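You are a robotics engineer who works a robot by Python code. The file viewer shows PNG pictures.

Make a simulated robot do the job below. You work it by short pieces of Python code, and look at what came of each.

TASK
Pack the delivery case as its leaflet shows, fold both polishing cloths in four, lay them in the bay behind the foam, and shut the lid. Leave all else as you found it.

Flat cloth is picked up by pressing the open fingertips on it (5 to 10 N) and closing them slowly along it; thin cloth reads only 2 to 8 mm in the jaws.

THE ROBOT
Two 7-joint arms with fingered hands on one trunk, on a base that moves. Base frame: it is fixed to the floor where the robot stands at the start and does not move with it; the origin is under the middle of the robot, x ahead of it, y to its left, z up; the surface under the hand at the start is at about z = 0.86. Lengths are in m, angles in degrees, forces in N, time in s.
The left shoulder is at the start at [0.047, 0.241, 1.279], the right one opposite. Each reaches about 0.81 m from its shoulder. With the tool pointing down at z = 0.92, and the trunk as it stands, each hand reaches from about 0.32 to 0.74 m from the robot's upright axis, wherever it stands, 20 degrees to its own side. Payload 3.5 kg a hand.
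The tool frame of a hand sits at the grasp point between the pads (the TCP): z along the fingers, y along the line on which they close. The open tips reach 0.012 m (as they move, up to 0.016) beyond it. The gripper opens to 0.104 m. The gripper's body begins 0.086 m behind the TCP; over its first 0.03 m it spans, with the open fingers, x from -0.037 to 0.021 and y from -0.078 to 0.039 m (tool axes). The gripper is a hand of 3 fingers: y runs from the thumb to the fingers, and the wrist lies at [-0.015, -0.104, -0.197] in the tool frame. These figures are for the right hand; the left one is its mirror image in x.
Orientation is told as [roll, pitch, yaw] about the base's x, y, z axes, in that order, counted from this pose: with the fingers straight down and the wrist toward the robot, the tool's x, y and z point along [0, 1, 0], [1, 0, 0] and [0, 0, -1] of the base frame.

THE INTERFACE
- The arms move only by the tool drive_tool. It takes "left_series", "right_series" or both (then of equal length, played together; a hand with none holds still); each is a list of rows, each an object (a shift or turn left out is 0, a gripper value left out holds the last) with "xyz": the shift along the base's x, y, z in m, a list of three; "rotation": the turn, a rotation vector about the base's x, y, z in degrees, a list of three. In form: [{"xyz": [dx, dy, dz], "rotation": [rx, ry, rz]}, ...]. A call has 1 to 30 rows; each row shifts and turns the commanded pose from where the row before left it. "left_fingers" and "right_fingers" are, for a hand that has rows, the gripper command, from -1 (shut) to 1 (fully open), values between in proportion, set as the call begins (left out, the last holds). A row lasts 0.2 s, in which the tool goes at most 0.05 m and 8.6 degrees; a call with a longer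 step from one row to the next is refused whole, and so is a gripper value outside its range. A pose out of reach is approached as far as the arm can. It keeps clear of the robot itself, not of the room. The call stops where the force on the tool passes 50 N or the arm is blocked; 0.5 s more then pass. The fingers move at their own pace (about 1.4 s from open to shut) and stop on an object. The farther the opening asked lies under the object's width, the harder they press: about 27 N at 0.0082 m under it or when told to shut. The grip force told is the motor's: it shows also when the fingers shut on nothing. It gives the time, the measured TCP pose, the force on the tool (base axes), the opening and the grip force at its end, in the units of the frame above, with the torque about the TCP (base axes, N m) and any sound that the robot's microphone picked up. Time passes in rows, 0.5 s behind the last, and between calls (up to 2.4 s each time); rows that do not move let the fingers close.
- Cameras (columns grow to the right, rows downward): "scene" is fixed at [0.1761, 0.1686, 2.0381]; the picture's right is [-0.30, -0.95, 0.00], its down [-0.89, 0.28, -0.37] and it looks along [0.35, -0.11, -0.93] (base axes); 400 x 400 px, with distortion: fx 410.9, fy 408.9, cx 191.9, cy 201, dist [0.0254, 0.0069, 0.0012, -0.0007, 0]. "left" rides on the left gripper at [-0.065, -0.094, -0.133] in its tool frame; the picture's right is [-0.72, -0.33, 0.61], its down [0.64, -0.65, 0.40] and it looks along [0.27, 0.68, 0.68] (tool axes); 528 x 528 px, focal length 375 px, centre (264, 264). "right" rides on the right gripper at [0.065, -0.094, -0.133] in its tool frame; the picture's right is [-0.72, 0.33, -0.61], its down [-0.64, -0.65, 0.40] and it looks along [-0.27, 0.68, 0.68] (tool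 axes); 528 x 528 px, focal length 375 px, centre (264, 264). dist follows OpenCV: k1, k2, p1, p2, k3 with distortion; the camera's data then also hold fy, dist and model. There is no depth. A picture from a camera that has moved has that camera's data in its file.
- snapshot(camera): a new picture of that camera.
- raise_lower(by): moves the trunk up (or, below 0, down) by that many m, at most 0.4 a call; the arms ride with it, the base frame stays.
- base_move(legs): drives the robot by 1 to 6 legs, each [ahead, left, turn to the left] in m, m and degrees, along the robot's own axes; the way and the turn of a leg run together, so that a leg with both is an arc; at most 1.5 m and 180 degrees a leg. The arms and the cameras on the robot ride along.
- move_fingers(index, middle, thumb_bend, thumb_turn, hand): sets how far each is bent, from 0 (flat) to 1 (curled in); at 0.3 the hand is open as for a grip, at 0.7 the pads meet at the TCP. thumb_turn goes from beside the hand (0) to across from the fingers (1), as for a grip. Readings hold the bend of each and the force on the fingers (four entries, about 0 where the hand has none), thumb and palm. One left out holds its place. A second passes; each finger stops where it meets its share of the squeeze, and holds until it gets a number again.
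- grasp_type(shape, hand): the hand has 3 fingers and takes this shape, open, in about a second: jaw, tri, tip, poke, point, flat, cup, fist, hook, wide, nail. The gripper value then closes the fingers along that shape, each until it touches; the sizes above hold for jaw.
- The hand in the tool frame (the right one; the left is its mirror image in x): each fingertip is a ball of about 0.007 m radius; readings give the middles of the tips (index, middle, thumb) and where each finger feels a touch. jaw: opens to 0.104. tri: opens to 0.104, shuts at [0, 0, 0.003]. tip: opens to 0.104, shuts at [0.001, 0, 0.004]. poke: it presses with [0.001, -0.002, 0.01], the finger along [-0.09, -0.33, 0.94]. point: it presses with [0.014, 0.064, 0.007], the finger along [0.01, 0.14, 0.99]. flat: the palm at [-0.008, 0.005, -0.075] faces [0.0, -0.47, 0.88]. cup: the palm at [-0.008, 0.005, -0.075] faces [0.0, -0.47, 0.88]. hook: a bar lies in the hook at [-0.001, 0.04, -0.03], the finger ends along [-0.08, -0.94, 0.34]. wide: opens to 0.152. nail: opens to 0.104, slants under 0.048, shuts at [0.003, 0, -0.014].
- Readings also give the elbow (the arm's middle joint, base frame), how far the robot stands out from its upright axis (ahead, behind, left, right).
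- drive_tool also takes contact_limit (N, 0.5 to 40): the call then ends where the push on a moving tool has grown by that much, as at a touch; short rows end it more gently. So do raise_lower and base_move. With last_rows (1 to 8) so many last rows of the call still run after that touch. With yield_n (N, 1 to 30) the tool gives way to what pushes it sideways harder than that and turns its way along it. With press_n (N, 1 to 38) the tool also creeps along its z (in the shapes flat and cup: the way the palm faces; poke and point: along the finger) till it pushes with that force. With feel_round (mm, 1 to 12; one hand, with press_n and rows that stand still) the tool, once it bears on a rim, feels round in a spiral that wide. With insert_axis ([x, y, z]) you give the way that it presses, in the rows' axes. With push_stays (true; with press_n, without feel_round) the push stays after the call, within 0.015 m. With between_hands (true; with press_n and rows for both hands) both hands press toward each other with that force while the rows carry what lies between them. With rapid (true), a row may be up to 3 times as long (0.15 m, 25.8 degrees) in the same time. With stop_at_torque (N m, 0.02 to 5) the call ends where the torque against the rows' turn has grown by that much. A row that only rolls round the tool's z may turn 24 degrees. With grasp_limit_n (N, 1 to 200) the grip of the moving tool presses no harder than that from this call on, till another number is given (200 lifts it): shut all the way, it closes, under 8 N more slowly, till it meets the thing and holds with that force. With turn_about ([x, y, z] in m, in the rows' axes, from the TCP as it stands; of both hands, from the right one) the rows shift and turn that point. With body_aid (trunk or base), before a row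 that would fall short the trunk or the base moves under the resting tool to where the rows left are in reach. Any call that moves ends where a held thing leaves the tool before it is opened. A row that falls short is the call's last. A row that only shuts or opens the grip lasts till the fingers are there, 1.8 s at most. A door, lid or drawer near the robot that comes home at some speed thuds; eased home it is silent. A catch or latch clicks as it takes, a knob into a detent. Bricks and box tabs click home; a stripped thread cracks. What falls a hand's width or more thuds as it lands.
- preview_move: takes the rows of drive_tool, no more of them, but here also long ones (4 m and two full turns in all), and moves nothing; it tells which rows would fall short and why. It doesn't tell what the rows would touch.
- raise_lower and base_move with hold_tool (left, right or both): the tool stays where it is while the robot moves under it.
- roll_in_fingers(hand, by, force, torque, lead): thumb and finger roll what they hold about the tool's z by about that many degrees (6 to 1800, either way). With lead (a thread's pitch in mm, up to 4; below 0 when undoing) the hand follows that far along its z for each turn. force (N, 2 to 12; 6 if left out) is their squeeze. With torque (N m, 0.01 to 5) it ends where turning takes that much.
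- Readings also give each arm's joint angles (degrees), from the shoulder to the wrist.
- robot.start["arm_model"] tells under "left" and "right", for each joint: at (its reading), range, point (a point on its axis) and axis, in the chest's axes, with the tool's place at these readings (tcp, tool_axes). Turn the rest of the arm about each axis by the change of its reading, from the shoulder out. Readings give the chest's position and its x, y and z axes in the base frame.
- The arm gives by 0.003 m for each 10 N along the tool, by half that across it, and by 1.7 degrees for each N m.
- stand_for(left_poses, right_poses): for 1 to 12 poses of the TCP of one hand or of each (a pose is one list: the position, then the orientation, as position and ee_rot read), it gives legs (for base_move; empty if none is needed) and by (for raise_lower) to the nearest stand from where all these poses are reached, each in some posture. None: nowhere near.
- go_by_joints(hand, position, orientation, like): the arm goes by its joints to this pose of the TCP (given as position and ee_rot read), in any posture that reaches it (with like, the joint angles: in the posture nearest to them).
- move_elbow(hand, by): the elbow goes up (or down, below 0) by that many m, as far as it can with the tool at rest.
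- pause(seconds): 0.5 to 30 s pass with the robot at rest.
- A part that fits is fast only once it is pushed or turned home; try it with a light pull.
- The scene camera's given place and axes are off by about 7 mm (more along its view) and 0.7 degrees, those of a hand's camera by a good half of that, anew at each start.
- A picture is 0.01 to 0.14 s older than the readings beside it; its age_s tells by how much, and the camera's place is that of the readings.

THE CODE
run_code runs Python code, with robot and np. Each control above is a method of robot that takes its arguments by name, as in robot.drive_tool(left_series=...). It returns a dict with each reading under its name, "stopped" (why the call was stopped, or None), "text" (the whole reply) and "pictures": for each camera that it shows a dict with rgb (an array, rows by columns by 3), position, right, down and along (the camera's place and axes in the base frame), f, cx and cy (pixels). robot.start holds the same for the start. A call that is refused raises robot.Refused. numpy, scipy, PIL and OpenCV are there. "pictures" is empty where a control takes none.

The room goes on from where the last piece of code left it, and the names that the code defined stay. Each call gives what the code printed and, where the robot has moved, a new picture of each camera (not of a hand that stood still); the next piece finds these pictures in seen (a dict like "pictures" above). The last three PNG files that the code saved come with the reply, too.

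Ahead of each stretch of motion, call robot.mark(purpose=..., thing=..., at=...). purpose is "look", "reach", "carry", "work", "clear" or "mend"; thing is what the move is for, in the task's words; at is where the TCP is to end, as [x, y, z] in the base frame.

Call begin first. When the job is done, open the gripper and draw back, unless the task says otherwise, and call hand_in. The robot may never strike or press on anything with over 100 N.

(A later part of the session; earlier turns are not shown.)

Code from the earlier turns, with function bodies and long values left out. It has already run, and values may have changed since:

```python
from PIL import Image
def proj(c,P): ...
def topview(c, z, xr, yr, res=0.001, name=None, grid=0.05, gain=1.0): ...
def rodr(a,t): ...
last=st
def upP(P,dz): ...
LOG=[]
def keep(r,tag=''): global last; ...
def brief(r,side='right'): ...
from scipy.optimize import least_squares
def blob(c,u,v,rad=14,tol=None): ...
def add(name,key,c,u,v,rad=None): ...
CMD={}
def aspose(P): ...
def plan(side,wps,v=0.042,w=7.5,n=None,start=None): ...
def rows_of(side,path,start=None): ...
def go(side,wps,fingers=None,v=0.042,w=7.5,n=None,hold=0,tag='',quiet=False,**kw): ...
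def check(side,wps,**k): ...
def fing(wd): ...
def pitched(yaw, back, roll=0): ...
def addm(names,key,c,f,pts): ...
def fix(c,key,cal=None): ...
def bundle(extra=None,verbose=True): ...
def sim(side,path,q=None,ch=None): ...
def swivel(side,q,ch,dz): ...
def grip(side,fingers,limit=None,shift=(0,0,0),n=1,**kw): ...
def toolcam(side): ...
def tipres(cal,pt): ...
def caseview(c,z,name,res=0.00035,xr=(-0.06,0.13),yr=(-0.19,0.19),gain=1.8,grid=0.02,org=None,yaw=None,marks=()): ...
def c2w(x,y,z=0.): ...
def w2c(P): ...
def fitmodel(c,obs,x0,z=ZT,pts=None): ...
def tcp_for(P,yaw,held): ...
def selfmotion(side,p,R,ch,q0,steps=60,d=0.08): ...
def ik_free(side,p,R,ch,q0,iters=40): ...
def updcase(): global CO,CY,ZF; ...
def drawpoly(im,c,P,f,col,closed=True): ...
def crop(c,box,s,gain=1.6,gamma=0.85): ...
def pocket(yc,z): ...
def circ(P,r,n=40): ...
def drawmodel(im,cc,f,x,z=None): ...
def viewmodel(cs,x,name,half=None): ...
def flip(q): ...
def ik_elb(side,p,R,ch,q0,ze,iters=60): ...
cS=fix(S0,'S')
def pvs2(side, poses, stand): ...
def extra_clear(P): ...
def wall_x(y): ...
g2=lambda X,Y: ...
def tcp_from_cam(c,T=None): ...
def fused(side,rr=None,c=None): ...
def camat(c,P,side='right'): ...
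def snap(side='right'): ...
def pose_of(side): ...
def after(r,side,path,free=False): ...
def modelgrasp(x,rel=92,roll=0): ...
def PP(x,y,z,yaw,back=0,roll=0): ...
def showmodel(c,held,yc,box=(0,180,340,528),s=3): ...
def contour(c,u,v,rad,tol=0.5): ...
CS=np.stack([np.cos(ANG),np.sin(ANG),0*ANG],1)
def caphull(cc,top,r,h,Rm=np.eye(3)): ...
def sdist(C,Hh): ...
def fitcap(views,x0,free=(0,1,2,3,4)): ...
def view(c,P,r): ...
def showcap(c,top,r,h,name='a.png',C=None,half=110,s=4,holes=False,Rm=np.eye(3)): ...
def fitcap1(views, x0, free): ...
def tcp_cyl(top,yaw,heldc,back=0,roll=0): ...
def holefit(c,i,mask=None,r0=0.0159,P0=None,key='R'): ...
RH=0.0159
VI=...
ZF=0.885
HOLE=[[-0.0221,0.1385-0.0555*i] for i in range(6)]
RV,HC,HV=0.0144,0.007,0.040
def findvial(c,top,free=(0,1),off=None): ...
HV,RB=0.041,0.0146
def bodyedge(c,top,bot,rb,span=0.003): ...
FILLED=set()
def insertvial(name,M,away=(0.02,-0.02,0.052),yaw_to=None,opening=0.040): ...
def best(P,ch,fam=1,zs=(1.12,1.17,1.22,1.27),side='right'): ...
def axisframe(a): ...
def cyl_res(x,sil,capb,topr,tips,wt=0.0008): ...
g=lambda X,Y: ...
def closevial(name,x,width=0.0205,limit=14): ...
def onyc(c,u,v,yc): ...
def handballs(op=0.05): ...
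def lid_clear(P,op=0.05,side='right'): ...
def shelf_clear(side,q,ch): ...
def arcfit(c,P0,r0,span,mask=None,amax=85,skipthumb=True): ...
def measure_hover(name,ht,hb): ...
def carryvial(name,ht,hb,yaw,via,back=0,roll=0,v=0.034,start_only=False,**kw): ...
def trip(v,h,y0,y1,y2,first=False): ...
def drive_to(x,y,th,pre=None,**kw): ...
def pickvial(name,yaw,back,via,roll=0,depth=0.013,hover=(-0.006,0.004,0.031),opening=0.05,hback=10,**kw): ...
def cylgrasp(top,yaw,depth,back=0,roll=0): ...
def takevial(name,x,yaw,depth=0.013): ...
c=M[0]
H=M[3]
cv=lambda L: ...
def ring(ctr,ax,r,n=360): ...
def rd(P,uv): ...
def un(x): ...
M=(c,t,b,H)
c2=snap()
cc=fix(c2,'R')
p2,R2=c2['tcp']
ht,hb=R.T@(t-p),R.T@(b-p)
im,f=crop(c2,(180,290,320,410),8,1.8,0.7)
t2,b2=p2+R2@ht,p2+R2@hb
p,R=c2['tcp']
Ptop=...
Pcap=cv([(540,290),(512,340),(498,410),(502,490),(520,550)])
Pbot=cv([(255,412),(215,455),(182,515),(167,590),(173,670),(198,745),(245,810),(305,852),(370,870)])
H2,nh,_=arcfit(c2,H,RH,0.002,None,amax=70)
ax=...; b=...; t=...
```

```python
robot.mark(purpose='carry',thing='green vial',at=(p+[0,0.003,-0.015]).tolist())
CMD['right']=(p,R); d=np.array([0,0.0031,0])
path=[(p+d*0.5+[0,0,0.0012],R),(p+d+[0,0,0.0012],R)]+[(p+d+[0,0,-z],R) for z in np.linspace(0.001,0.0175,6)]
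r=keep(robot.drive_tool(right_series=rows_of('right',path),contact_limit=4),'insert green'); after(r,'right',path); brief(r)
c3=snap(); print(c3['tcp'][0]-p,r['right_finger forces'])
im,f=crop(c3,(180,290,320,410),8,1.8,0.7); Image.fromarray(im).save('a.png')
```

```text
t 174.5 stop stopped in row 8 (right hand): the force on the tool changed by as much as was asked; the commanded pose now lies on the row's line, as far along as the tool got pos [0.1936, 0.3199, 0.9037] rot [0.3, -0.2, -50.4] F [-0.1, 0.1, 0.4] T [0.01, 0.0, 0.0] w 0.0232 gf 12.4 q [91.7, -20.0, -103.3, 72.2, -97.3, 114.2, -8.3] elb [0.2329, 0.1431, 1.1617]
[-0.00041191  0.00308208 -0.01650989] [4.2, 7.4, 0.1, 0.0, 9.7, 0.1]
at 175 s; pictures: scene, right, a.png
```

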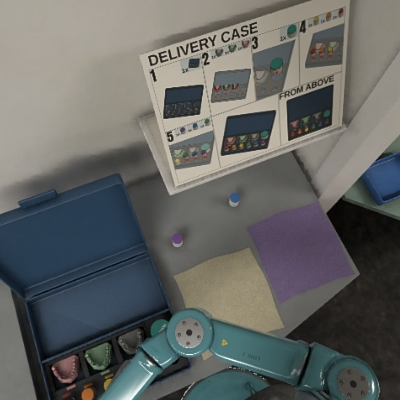

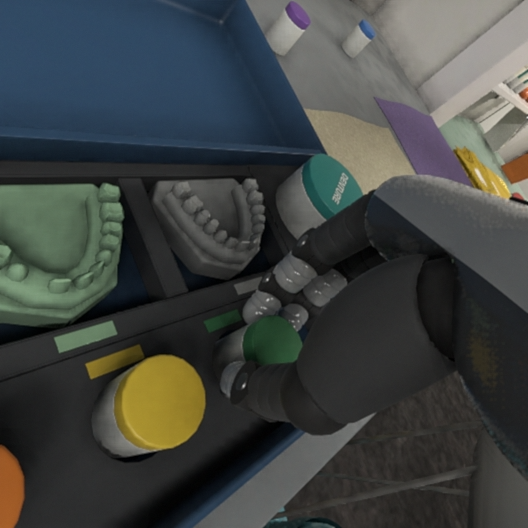

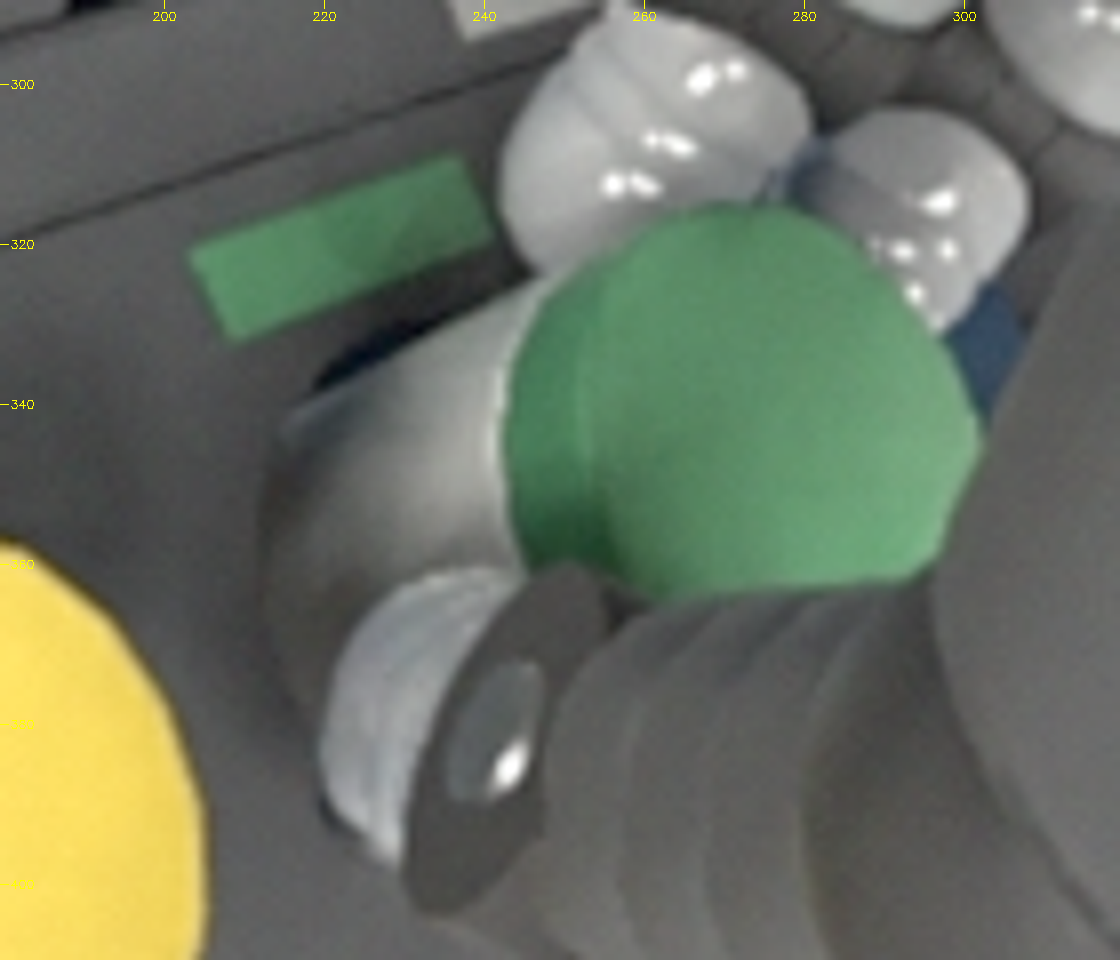

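```python
p2,R2=c3['tcp']; away=np.array([0.02,-0.025,0.057])
robot.mark(purpose='clear',thing='green vial',at=(p2+away).tolist())
r=grip('right',fing(0.038),shift=(0,0,0.001),n=2)
p,R=pose_of('right')
r=go('right',[(p+np.array([0,0,0.024]),R),(p+away,rodr([0,0,1],np.radians(6))@R)],v=0.03,tag='clear green'); FILLED.add(3)
for yaw in (-20,-10,0,15):
    G=cylgrasp(VI['blue'],yaw,0.013)
    W=[PP(0.32,0.16,0.975,-35+(yaw+10)*0.4),PP(0.48,-0.03,0.955,yaw-6,8),(G[0]+np.array((-0.006,0.004,0.031)),pitched(yaw,10)),G]
    print(yaw,check('right',W,w=8),sim('right',plan('right',W,v=0.02,w=4)))
```

```text
t 175.9 stop None pos [0.1912, 0.3183, 0.9056] rot [0.3, -0.1, -50.4] F [0.1, -0.2, 0.4] T [0.0, 0.03, 0.02] w 0.0382 gf 0.0 q [91.8, -19.9, -103.2, 72.6, -97.2, 114.4, -8.0] elb [0.2368, 0.1404, 1.1638]
  tips [[0.0056, 0.0261, 0.0039], [-0.0108, 0.0256, 0.0046], [0.0002, -0.0268, 0.0029]] ff [0.0, 0.1, 0.0, 0.0, 0.0, 0.1] ["right joints allow a turn about the tool's z of: [190.0, -170.0]", 'stops so far: 1'] {}
t 177.2 stop None pos [0.2125, 0.2924, 0.962] rot [-0.1, 0.1, -44.0] F [-0.7, -0.8, -0.5] T [-0.01, 0.02, 0.02] w 0.0381 gf 0.0 q [101.6, -12.0, -100.8, 86.4, -91.5, 115.1, -10.3] elb [0.2657, 0.1194, 1.213]
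["right joints allow a turn about the tool's z of: [200.0, -140.0]", 'stops so far: 1']
-20 (16, 'every row is in reach') ({'wrist': 0.058, 'fore': 0.076, 'elbow': 0.11, 'hand': 0.073, 'under': 0.088}, np.float64(0.0001), array([ 110.,   67., -127.,   97., -129.,   62.,  -84.]))
-10 (16, 'every row is in reach') ({'wrist': 0.06, 'fore': 0.078, 'elbow': 0.111, 'hand': 0.075, 'under': 0.106}, np.float64(0.0001), array([ 112.,   70., -128.,   98., -130.,   55.,  -94.]))
0 (16, 'every row is in reach') ({'wrist': 0.061, 'fore': 0.079, 'elbow': 0.112, 'hand': 0.076, 'under': 0.119}, np.float64(0.0), array([ 114.,   72., -130.,   98., -128.,   48., -105.]))
15 (16, 'every row is in reach') ({'wrist': 0.06, 'fore': 0.076, 'elbow': 0.113, 'hand': 0.073, 'under': 0.119}, np.float64(0.0), array([ 115.,   75., -132.,   95., -119.,   37., -127.]))
at 177 s; pictures: scene, right
```

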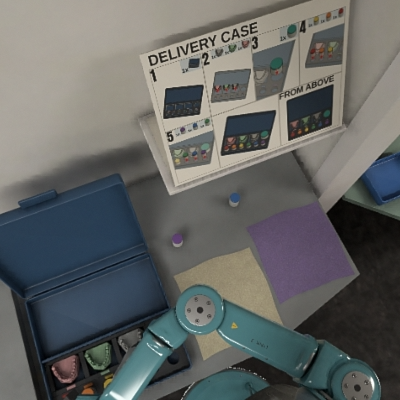

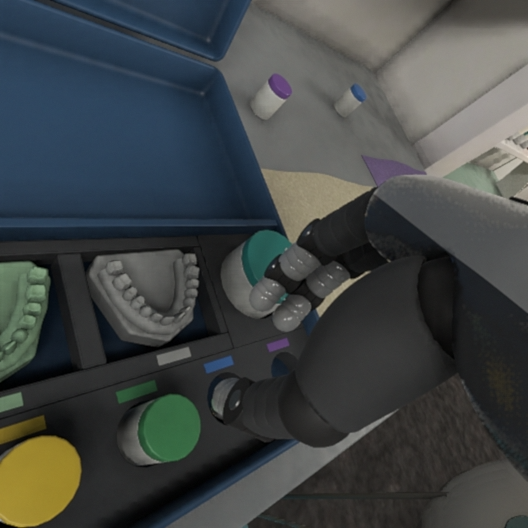

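```python
c,x=pickvial('blue',-15,0,[PP(0.32,0.16,0.975,-37),PP(0.48,-0.03,0.955,-21,8)])
```

```text
(16, 'every row is in reach') ({'wrist': 0.059, 'fore': 0.077, 'elbow': 0.111, 'hand': 0.074, 'under': 0.096}, np.float64(0.0001), array([ 111.,   68., -128.,   97., -130.,   59.,  -89.]))
t 180.4 stop None pos [0.5689, -0.0917, 0.927] rot [-0.4, -9.9, -14.8] F [-0.2, 0.2, 0.3] T [0.03, 0.02, 0.04] w 0.0481 gf 0.0 q [110.9, 71.8, -124.2, 107.9, -143.6, 67.8, -80.9] elb [0.295, -0.287, 1.2093]
["right joints allow a turn about the tool's z of: [150.0, -50.0]", 'stops so far: 1']
{'wrist': 0.075, 'fore': 0.095, 'elbow': 0.186, 'hand': 0.089, 'under': 0.114} [[0.0058, 0.032, 0.0033], [-0.0109, 0.0318, 0.0047], [0.0, -0.033, 0.0028]]
vial [ 0.5756 -0.0945  0.9045] [0.0002 0.0011 0.    ] 0.36 125
at 180 s; pictures: scene, right, a.png
```

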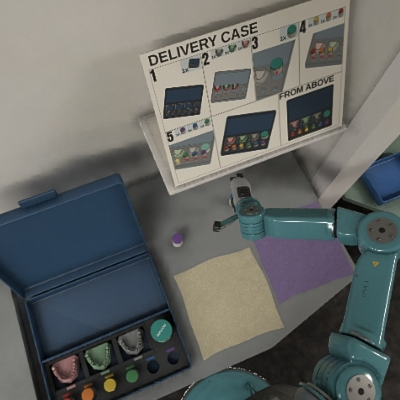

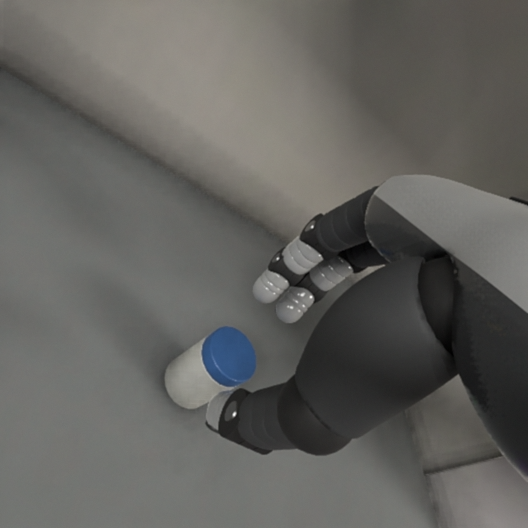

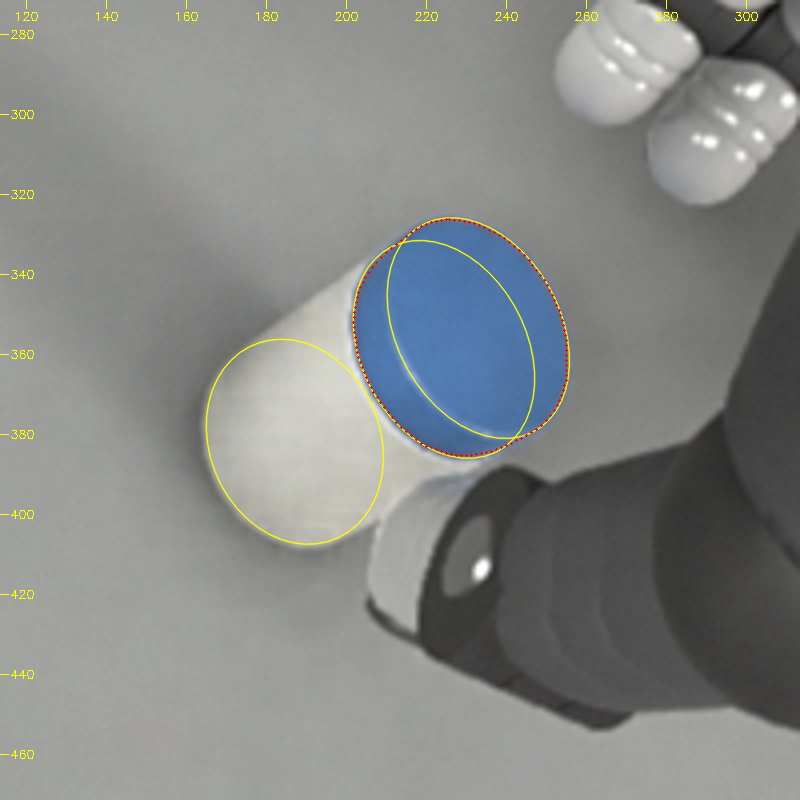

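```python
ht,hb=takevial('blue',x,-15)
if ht is not None:
    h=c2w(*HOLE[4],ZF)
    for yawp in (-30,-15,0,20,40,60):
        R=pitched(yawp,0); Q=(h+[0,0,0.009]-R@hb,R)
        via=[PP(0.57,-0.092,0.917,-15,2),PP(0.48,-0.03,0.95,-15+(yawp+15)*0.25,3),PP(0.31,0.14,0.975,-15+(yawp+15)*0.75,0)]
        W=via+[(Q[0]+np.array([0.008,-0.006,0.032]),R),Q]
        print(yawp,check('right',W+[(Q[0]-[0,0,0.023],R)],v=0.034,w=8),sim('right',plan('right',W)))
```

```text
t 181.6 stop None pos [0.5751, -0.0921, 0.8963] rot [0.0, 0.2, -14.9] F [0.0, -0.3, 0.1] T [-0.01, -0.03, 0.0] w 0.0481 gf 0.0 q [108.4, 68.7, -123.6, 97.1, -130.0, 59.8, -89.8] elb [0.3045, -0.2788, 1.2053]
["right joints allow a turn about the tool's z of: [100.0, -40.0]", 'stops so far: 1']
offset [-0.0012  0.0007 -0.0084] 0.4
t 183.2 stop None pos [0.5752, -0.0923, 0.896] rot [0.0, 0.1, -14.9] F [0.3, -0.7, 0.1] T [0.0, 0.01, 0.0] w 0.025 gf 14.0 q [108.3, 68.7, -123.6, 97.1, -130.1, 59.7, -89.8] elb [0.3045, -0.2788, 1.2053]
  tips [[0.0068, 0.0193, 0.0041], [-0.0112, 0.02, 0.004], [0.002, -0.0182, 0.002]] ff [7.3, 4.9, 0.0, 0.0, 12.3, 0.0] ["right joints allow a turn about the tool's z of: [100.0, -40.0]", 'stops so far: 1'] {'right_touch': [[0.0048, 0.0162, 0.0029], [-0.0085, 0.0156, 0.0027], [-0.0001, -0.0133, 0.0028]]}
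in hand [-0.0012  0.0016 -0.0086] 0.32 104 lean mm [-0.7  0.2] 31
-30 (19, 'every row is in reach') ({'wrist': 0.051, 'fore': 0.071, 'elbow': 0.111, 'hand': 0.068, 'under': 0.094}, np.float64(0.0), array([  99.,   -8., -105.,  102.,  -99.,  112.,  -11.]))
-15 (19, 'every row is in reach') ({'wrist': 0.051, 'fore': 0.071, 'elbow': 0.112, 'hand': 0.068, 'under': 0.096}, np.float64(0.0), array([ 100.,   -6., -106.,  109., -106.,  109.,  -21.]))
0 (19, 'every row is in reach') ({'wrist': 0.051, 'fore': 0.071, 'elbow': 0.114, 'hand': 0.068, 'under': 0.098}, np.float64(0.0), array([ 102.,   -3., -107.,  116., -113.,  104.,  -31.]))
20 (19, 'every row is in reach') ({'wrist': 0.051, 'fore': 0.071, 'elbow': 0.116, 'hand': 0.068, 'under': 0.101}, np.float64(0.0), array([ 104.,    2., -109.,  124., -123.,   96.,  -46.]))
40 (19, 'every row is in reach') ({'wrist': 0.051, 'fore': 0.071, 'elbow': 0.117, 'hand': 0.068, 'under': 0.103}, np.float64(0.0), array([ 105.,    9., -111.,  130., -132.,   85.,  -63.]))
60 (19, 'every row is in reach') ({'wrist': 0.051, 'fore': 0.071, 'elbow': 0.113, 'hand': 0.068, 'under': 0.106}, np.float64(0.0), array([ 105.,   17., -113.,  132., -138.,   70.,  -82.]))
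at 183 s; pictures: scene, right, a.png
```

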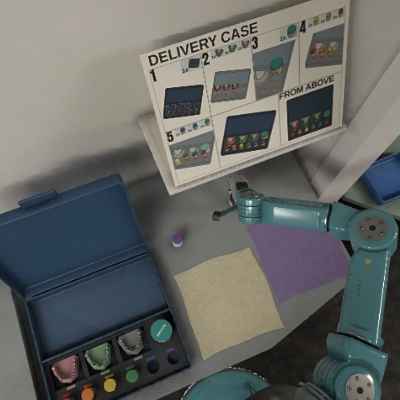

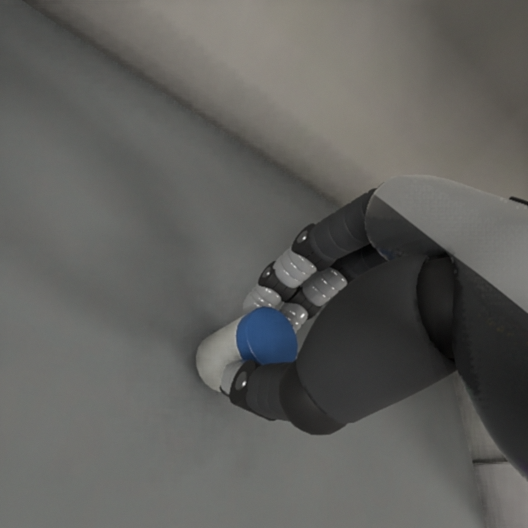

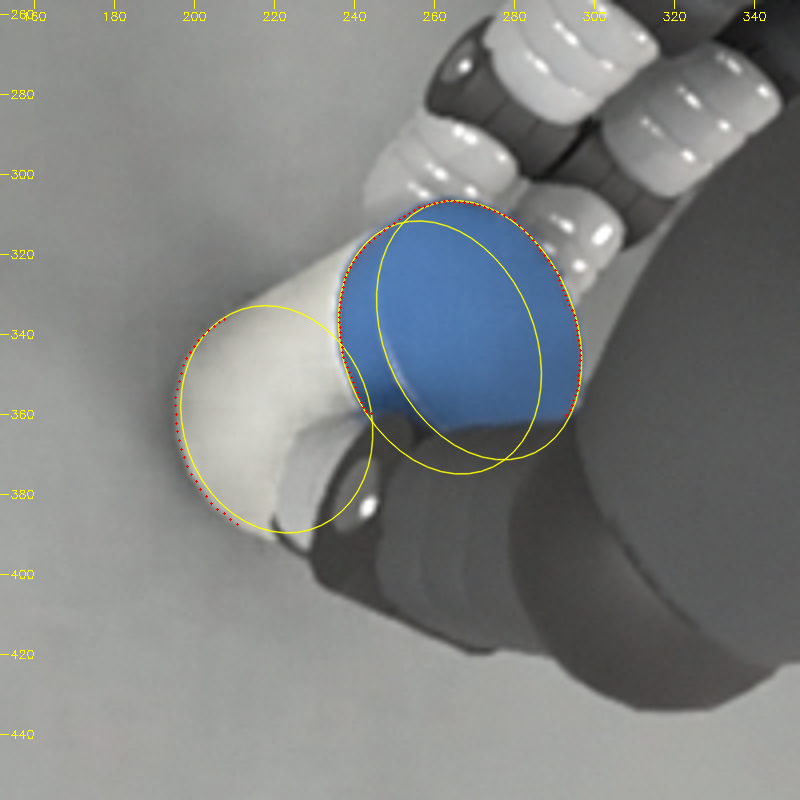

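```python
yawp=10
via=[PP(0.57,-0.092,0.917,-15,0),PP(0.48,-0.03,0.95,-9,0),PP(0.31,0.14,0.975,4,0)]
M=carryvial('blue',ht,hb,yawp,via)
```

```text
(19, 'every row is in reach') ({'wrist': 0.045, 'fore': 0.064, 'elbow': 0.116, 'hand': 0.061, 'under': 0.098}, np.float64(0.0), array([ 103.,   -1., -109.,  120., -118.,  100.,  -38.]))
t 187.3 stop None pos [0.1938, 0.2613, 0.9274] rot [0.2, 0.0, 10.1] F [0.0, -0.2, -1.4] T [0.01, 0.0, 0.04] w 0.025 gf 13.6 q [102.8, -0.5, -108.6, 120.4, -118.4, 100.2, -38.4] elb [0.3057, 0.0689, 1.2169]
["right joints allow a turn about the tool's z of: [240.0, -110.0]", 'stops so far: 1']
[7.6, 5.2, 0.1, 0.0, 12.3, 0.1] [[0.0068, 0.0193, 0.0041], [-0.0114, 0.0179, 0.0038], [0.002, -0.0182, 0.002]]
hole off map [-0.6  0. ] 38 bottom-hole mm [ 0.7 -0.   9.1] 32 top-hole [ 1.7 -0.2] 0.34
at 187 s; pictures: scene, right, a.png
```

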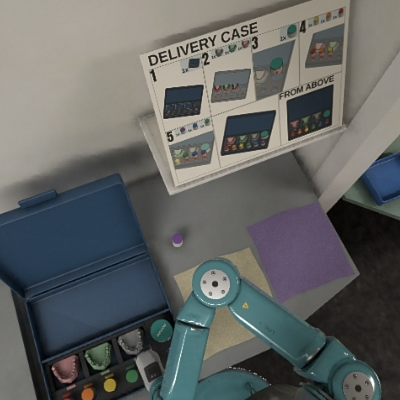

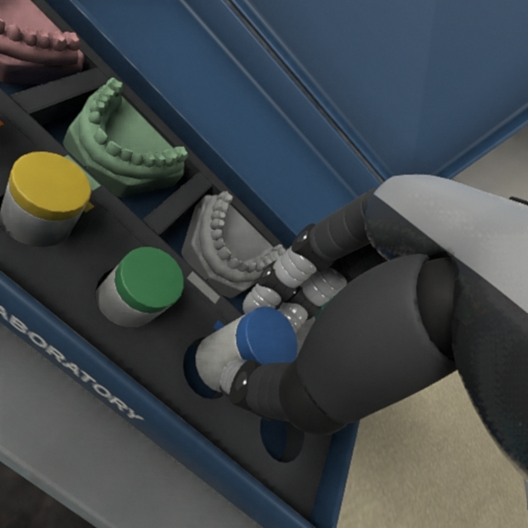

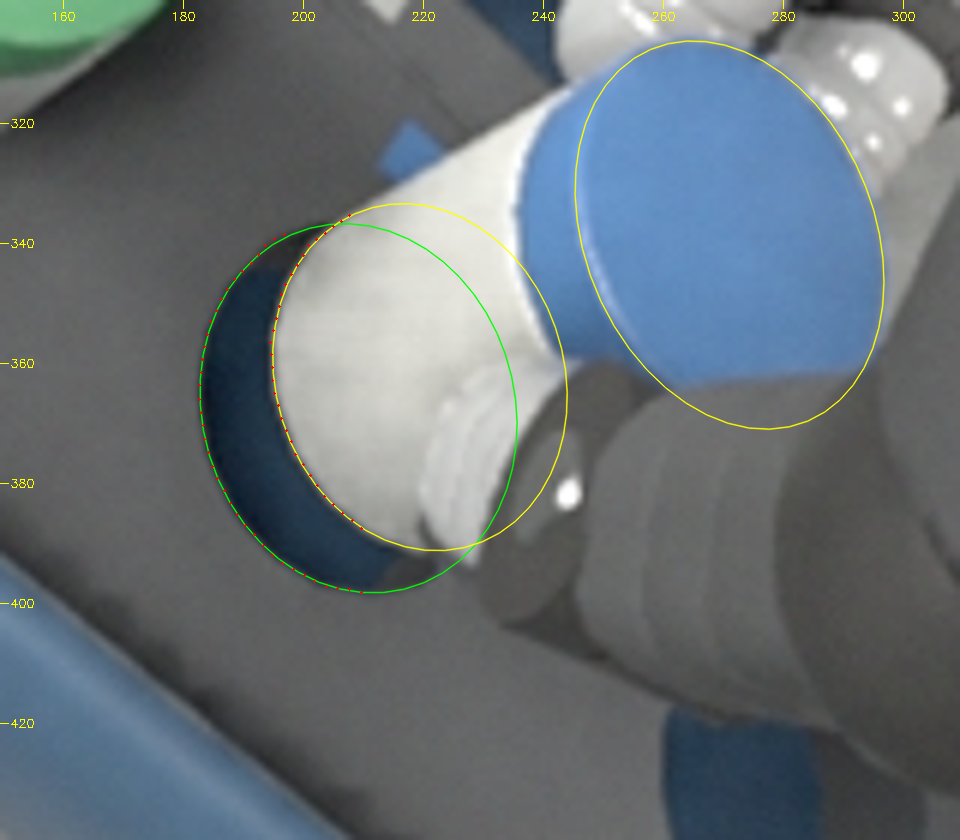

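```python
ok=insertvial('blue',M,away=(0.025,-0.015,0.057),yaw_to=3,opening=0.036); print(ok)
if ok:
  for yaw in (10,20,35):
    G=cylgrasp(VI['purple'],yaw,0.013)
    W=[PP(0.32,0.17,0.975,(13+yaw)/2),PP(0.43,0.115,0.955,yaw,6),(G[0]+np.array((-0.006,0.0,0.031)),pitched(yaw,10)),G]
    print(yaw,check('right',W,w=8),sim('right',plan('right',W,v=0.02,w=4)),min(lid_clear(P) for P in plan('right',W,v=0.02,w=4)))
```

```text
t 189.0 stop None pos [0.1926, 0.2615, 0.9038] rot [0.3, 0.0, 10.0] F [0.2, 0.2, 2.0] T [-0.01, -0.04, 0.0] w 0.025 gf 13.5 q [100.4, -1.4, -111.7, 119.1, -121.5, 98.8, -37.1] elb [0.3032, 0.0719, 1.2002]
bottom 0.8706 [7.4, 5.2, 0.1, 0.0, 12.6, 0.0]
t 189.9 stop None pos [0.1929, 0.2614, 0.9037] rot [0.3, 0.1, 10.1] F [0.2, -0.8, -0.3] T [-0.01, 0.01, -0.01] w 0.032 gf 0.0 q [100.5, -1.3, -111.8, 119.2, -121.4, 98.8, -37.1] elb [0.3032, 0.0719, 1.2002]
  tips [[0.0077, 0.0232, 0.0044], [-0.011, 0.0243, 0.0046], [-0.0002, -0.0216, 0.0035]] ff [0.1, 0.1, 0.0, 0.0, 0.0, 0.1] ["right joints allow a turn about the tool's z of: [250.0, -130.0]", 'stops so far: 1'] {}
t 191.2 stop None pos [0.2192, 0.2458, 0.96] rot [0.4, 0.0, 12.6] F [0.2, 0.2, 0.0] T [0.01, -0.02, -0.02] w 0.0368 gf 0.0 q [107.6, 7.0, -106.0, 125.6, -116.9, 98.4, -44.2] elb [0.3229, 0.0341, 1.2427]
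["right joints allow a turn about the tool's z of: [250.0, -90.0]", 'stops so far: 1']
True
10 (11, 'every row is in reach') ({'wrist': 0.095, 'fore': 0.106, 'elbow': 0.117, 'hand': 0.112, 'under': 0.086}, np.float64(0.0), array([ 106.,   47., -122.,  104., -132.,   60.,  -85.])) (np.float64(0.0533), 5)
20 (11, 'every row is in reach') ({'wrist': 0.09, 'fore': 0.104, 'elbow': 0.117, 'hand': 0.107, 'under': 0.083}, np.float64(0.0), array([ 107.,   50., -123.,  105., -132.,   52.,  -95.])) (np.float64(0.048), 5)
35 (11, 'every row is in reach') ({'wrist': 0.08, 'fore': 0.096, 'elbow': 0.117, 'hand': 0.097, 'under': 0.076}, np.float64(0.0), array([ 109.,   52., -126.,  103., -127.,   40., -113.])) (np.float64(0.0391), 5)
at 191 s; pictures: scene, right
```

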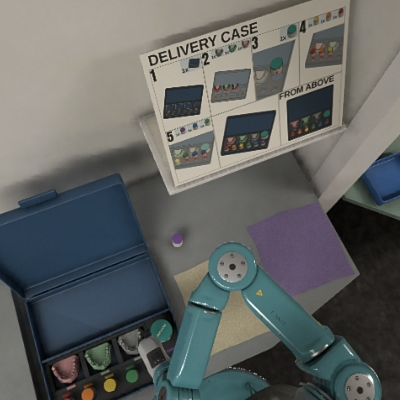

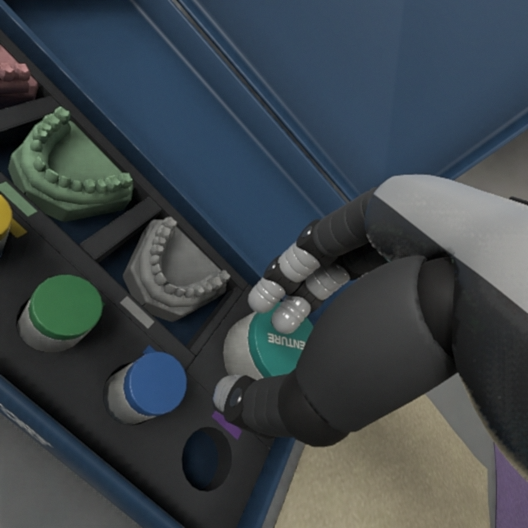

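```python
c,x=pickvial('purple',20,0,[PP(0.32,0.17,0.975,16),PP(0.43,0.115,0.955,20,6)],hover=(-0.006,0.0,0.031))
```

```text
(11, 'every row is in reach') ({'wrist': 0.09, 'fore': 0.104, 'elbow': 0.117, 'hand': 0.107, 'under': 0.083}, np.float64(0.0), array([ 107.,   50., -123.,  105., -132.,   52.,  -95.]))
t 193.5 stop None pos [0.4976, 0.1082, 0.9267] rot [-0.6, -9.8, 20.3] F [-0.3, -0.1, 0.5] T [-0.02, 0.02, 0.0] w 0.0497 gf 0.0 q [108.6, 53.6, -122.3, 114.6, -146.7, 59.0, -85.7] elb [0.3388, -0.2068, 1.2176]
["right joints allow a turn about the tool's z of: [310.0, -40.0]", 'stops so far: 1']
{'wrist': 0.117, 'fore': 0.128, 'elbow': 0.134, 'hand': 0.119, 'under': 0.097} [[0.0065, 0.0321, 0.0035], [-0.0117, 0.0316, 0.0045], [0.0005, -0.0326, 0.0028]]
vial [0.503  0.1061 0.9045] [-0.0018 -0.0001  0.    ] 0.21 122
at 193 s; pictures: scene, right, a.png
```

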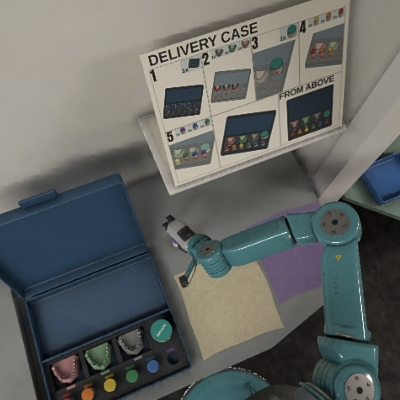

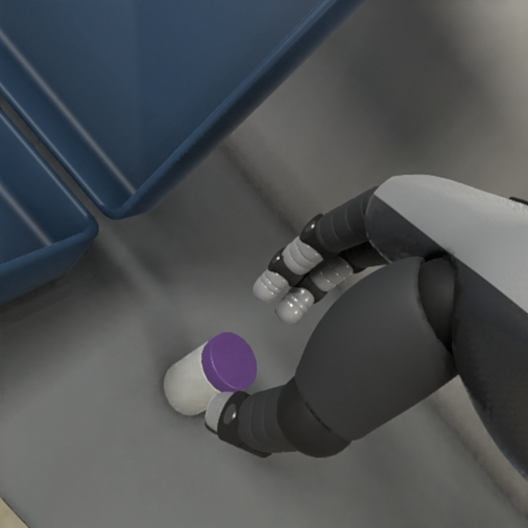

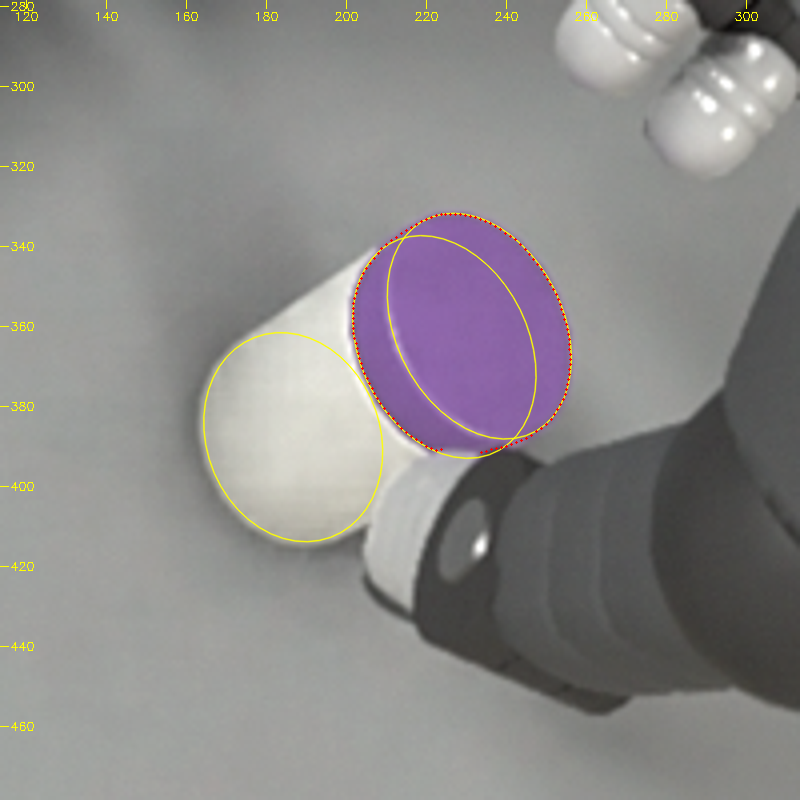

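```python
VI['purple']=list(x)
ht,hb=takevial('purple',x,20)
if ht is not None:
    h=c2w(*HOLE[5],ZF)
    for yawp in (60,70,80,90):
        R=pitched(yawp,0); Q=(h+[0,0,0.009]-R@hb,R)
        via=[PP(0.498,0.107,0.917,20,0),PP(0.42,0.10,0.95,20+(yawp-20)*0.3,0),PP(0.28,0.155,0.972,20+(yawp-20)*0.8,0)]
        W=via+[(Q[0]+np.array([0.008,-0.006,0.032]),R),Q]
        print(yawp,check('right',W+[(Q[0]-[0,0,0.023],R)],v=0.034,w=8),sim('right',plan('right',W)))
```

```text
t 194.6 stop None pos [0.5012, 0.1059, 0.8951] rot [0.2, -0.3, 19.8] F [-0.5, 0.5, 0.1] T [-0.04, 0.0, 0.01] w 0.0497 gf 0.1 q [107.2, 50.1, -122.9, 105.3, -133.0, 52.9, -94.3] elb [0.3489, -0.1889, 1.216]
["right joints allow a turn about the tool's z of: [140.0, -30.0]", 'stops so far: 1']
offset [-0.0002  0.0004 -0.0094] 0.28
t 196.2 stop None pos [0.501, 0.1059, 0.8954] rot [0.3, -0.4, 19.8] F [-0.2, 0.4, -0.4] T [0.02, -0.01, 0.02] w 0.0255 gf 10.1 q [107.2, 50.2, -122.9, 105.4, -133.2, 52.9, -94.1] elb [0.3489, -0.1889, 1.216]
  tips [[0.006, 0.0196, 0.0038], [-0.0107, 0.0185, 0.0042], [-0.0002, -0.0206, 0.003]] ff [5.4, 3.3, 0.0, 0.1, 8.0, 0.0] ["right joints allow a turn about the tool's z of: [140.0, -30.0]", 'stops so far: 1'] {'right_touch': [[0.0042, 0.0131, 0.0036], [-0.0078, 0.0135, 0.0044], [-0.001, -0.0145, 0.0022]]}
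in hand [-0.001   0.0004 -0.0092] 0.29 90 lean mm [-0.3  0.1] 31
60 (13, 'every row is in reach') ({'wrist': 0.083, 'fore': 0.101, 'elbow': 0.108, 'hand': 0.097, 'under': 0.068}, np.float64(0.0052), array([ 107.,   26., -117.,  142., -143.,   71.,  -81.]))
70 (13, 'every row is in reach') ({'wrist': 0.083, 'fore': 0.101, 'elbow': 0.108, 'hand': 0.097, 'under': 0.067}, np.float64(0.0), array([ 107.,   30., -118.,  141., -143.,   62.,  -93.]))
80 (13, 'every row is in reach') ({'wrist': 0.082, 'fore': 0.101, 'elbow': 0.109, 'hand': 0.096, 'under': 0.066}, np.float64(0.0), array([ 108.,   34., -118.,  140., -140.,   53., -106.]))
90 (14, 'every row is in reach') ({'wrist': 0.083, 'fore': 0.101, 'elbow': 0.111, 'hand': 0.097, 'under': 0.067}, np.float64(0.0), array([ 109.,   36., -119.,  137., -135.,   44., -120.]))
at 196 s; pictures: scene, right, a.png
```

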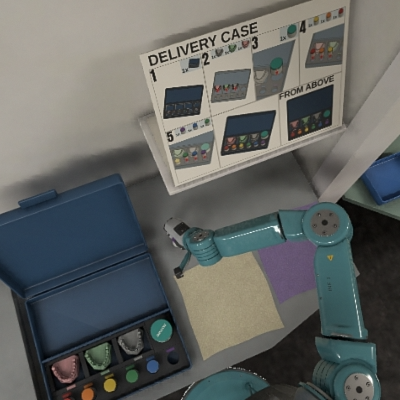

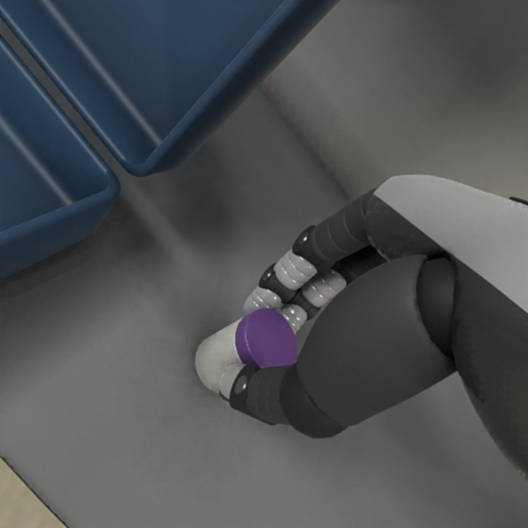

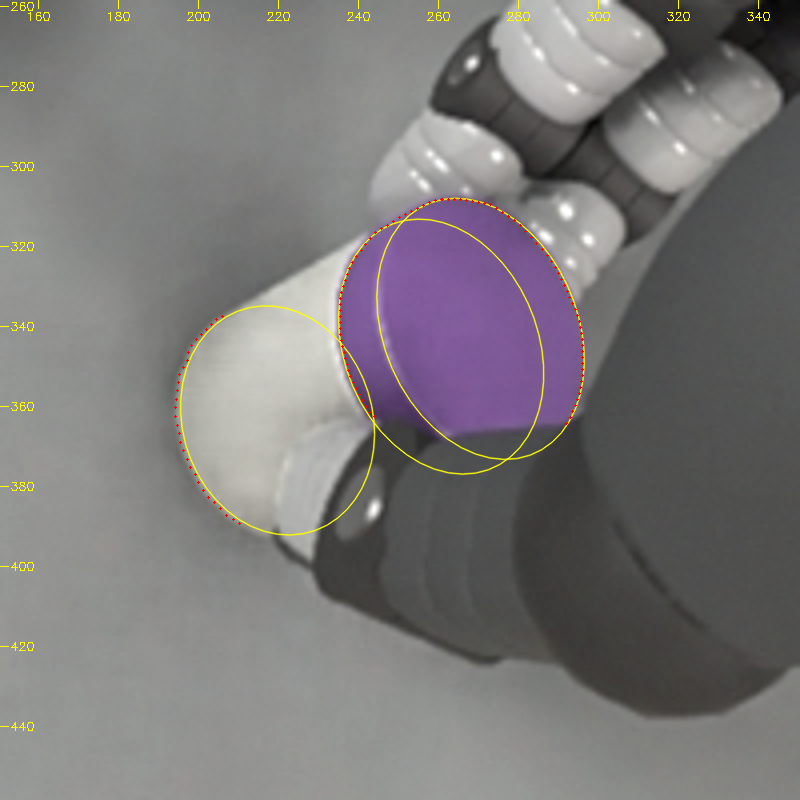

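```python
yawp=80
via=[PP(0.498,0.107,0.917,20,0),PP(0.42,0.10,0.95,20+(yawp-20)*0.3,0),PP(0.28,0.155,0.972,20+(yawp-20)*0.8,0)]
M=carryvial('purple',ht,hb,yawp,via)
```

```text
(13, 'every row is in reach') ({'wrist': 0.082, 'fore': 0.101, 'elbow': 0.109, 'hand': 0.096, 'under': 0.066}, np.float64(0.0), array([ 108.,   34., -118.,  140., -140.,   53., -106.]))
t 199.5 stop None pos [0.1998, 0.2068, 0.9263] rot [-0.3, 0.3, 80.3] F [0.0, 0.2, -0.1] T [0.0, -0.01, 0.02] w 0.023 gf 11.4 q [107.2, 33.7, -118.0, 139.4, -140.2, 52.8, -106.4] elb [0.3582, -0.1029, 1.2273]
["right joints allow a turn about the tool's z of: [320.0, -30.0]", 'stops so far: 1']
[6.6, 4.0, 0.1, 0.0, 10.2, 0.1] [[0.0071, 0.0179, 0.004], [-0.011, 0.0179, 0.0038], [-0.0002, -0.0206, 0.003]]
hole off map [-1.2 -0.4] 40 bottom-hole mm [1.1 0.1 9.1] 34 top-hole [1.9 0.9] 0.31
at 199 s; pictures: scene, right, a.png
```

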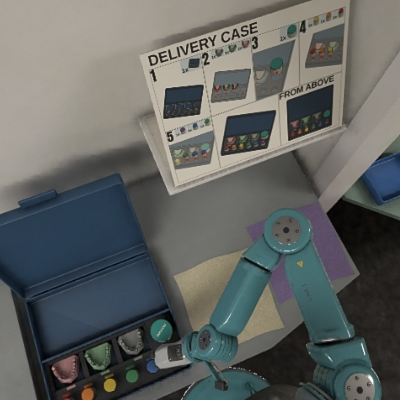

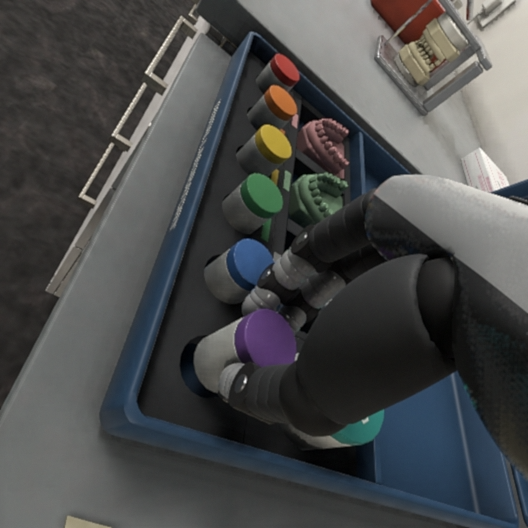

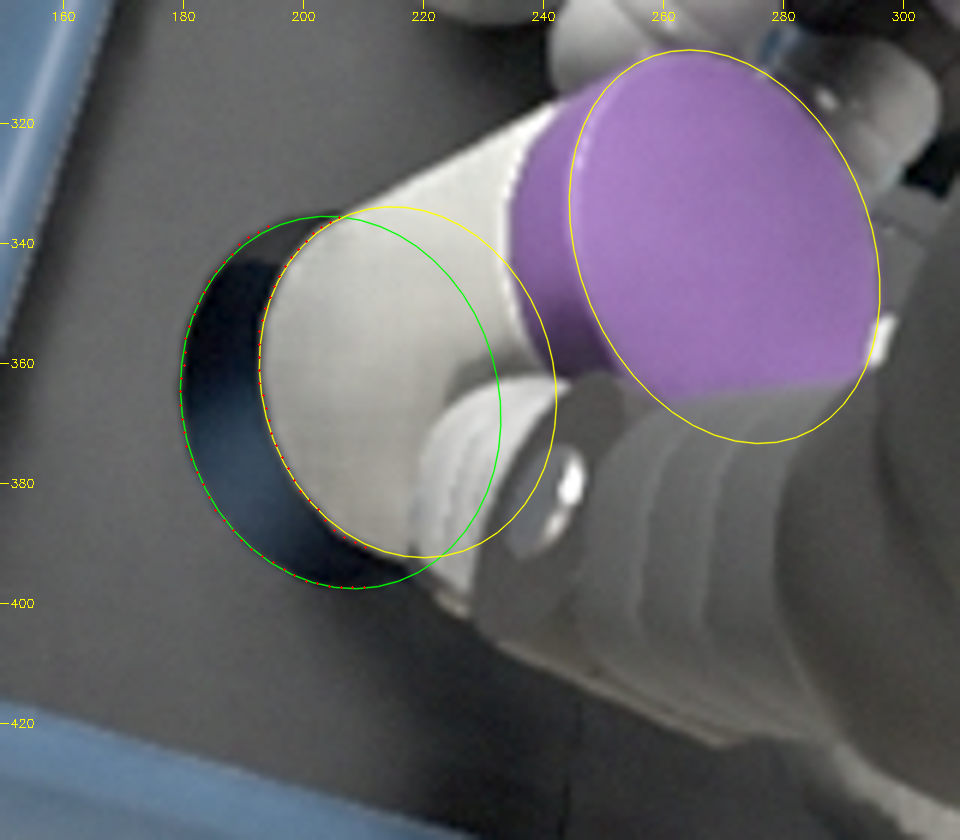

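```python
ok=insertvial('purple',M,away=(0.012,-0.02,0.06),yaw_to=-5,opening=0.036); print(ok)
```

```text
t 201.1 stop None pos [0.1988, 0.207, 0.9043] rot [-0.3, 0.2, 80.3] F [-0.2, -0.3, 2.7] T [0.01, 0.01, 0.01] w 0.0236 gf 13.8 q [102.8, 33.0, -119.2, 137.8, -145.3, 53.2, -105.6] elb [0.3606, -0.1006, 1.2087]
bottom 0.8718 [8.0, 4.7, 0.1, 0.0, 12.6, 0.0]
t 202.0 stop None pos [0.1989, 0.2069, 0.9042] rot [-0.2, 0.3, 80.3] F [-0.8, -0.5, -0.6] T [-0.06, -0.01, -0.01] w 0.0295 gf 0.1 q [102.9, 33.1, -119.2, 137.8, -145.2, 53.3, -105.6] elb [0.3606, -0.1006, 1.2087]
  tips [[0.0066, 0.0218, 0.0045], [-0.0105, 0.0208, 0.004], [-0.0003, -0.0227, 0.003]] ff [0.1, 0.1, 0.0, 0.0, 0.0, 0.1] ["right joints allow a turn about the tool's z of: [320.0, -40.0]", 'stops so far: 1'] {}
t 203.5 stop None pos [0.2107, 0.1885, 0.9621] rot [-0.2, 0.6, 75.2] F [0.1, 0.0, -0.1] T [-0.01, -0.01, 0.0] w 0.0362 gf 0.1 q [114.7, 38.4, -116.0, 143.8, -131.8, 54.9, -105.4] elb [0.3516, -0.1303, 1.2585]
["right joints allow a turn about the tool's z of: [0.0, -30.0]", 'stops so far: 1']
True
at 204 s; pictures: scene, right
```

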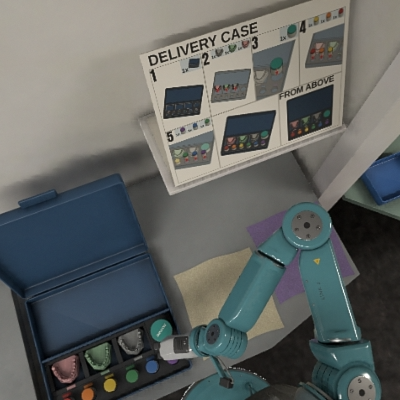

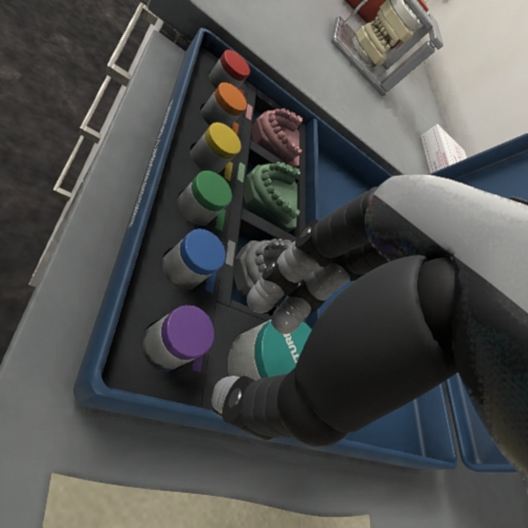

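```python
print([ (i,t) for i,(t,r) in enumerate(LOG)][-24:])
ims=[]
for tag in ('hover hole green','hover blue','hover purple'):
    r=[r for t,r in LOG if t==tag][-1]; ims.append(r['pictures']['scene'])
cS=fix(ims[0],'S')
topview(cS,0.865,(0.08,0.64),(-0.42,0.24),0.0006,'a.png',gain=1.5)
topview(fix(ims[1],'S'),0.865,(0.08,0.64),(-0.42,0.24),0.0006,'b.png',gain=1.5)
```

```text
[(79, 'clear orange'), (80, 'base'), (81, 'hover green'), (82, 'at green'), (83, 'grip'), (84, 'hover hole green'), (85, 'insert green'), (86, 'insert green'), (87, 'grip'), (88, 'clear green'), (89, 'hover blue'), (90, 'at blue'), (91, 'grip'), (92, 'hover hole blue'), (93, 'insert blue'), (94, 'grip'), (95, 'clear blue'), (96, 'hover purple'), (97, 'at purple'), (98, 'grip'), (99, 'hover hole purple'), (100, 'insert purple'), (101, 'grip'), (102, 'clear purple')]
Traceback (most recent call last):
  File "code135", line 4, in <module>
    r=[r for t,r in LOG if t==tag][-1]; ims.append(r['pictures']['scene'])
                                                   ~~~~~~~~~~~~~^^^^^^^^^
KeyError: 'scene'
at 204 s; pictures: none, as the robot has not moved
```

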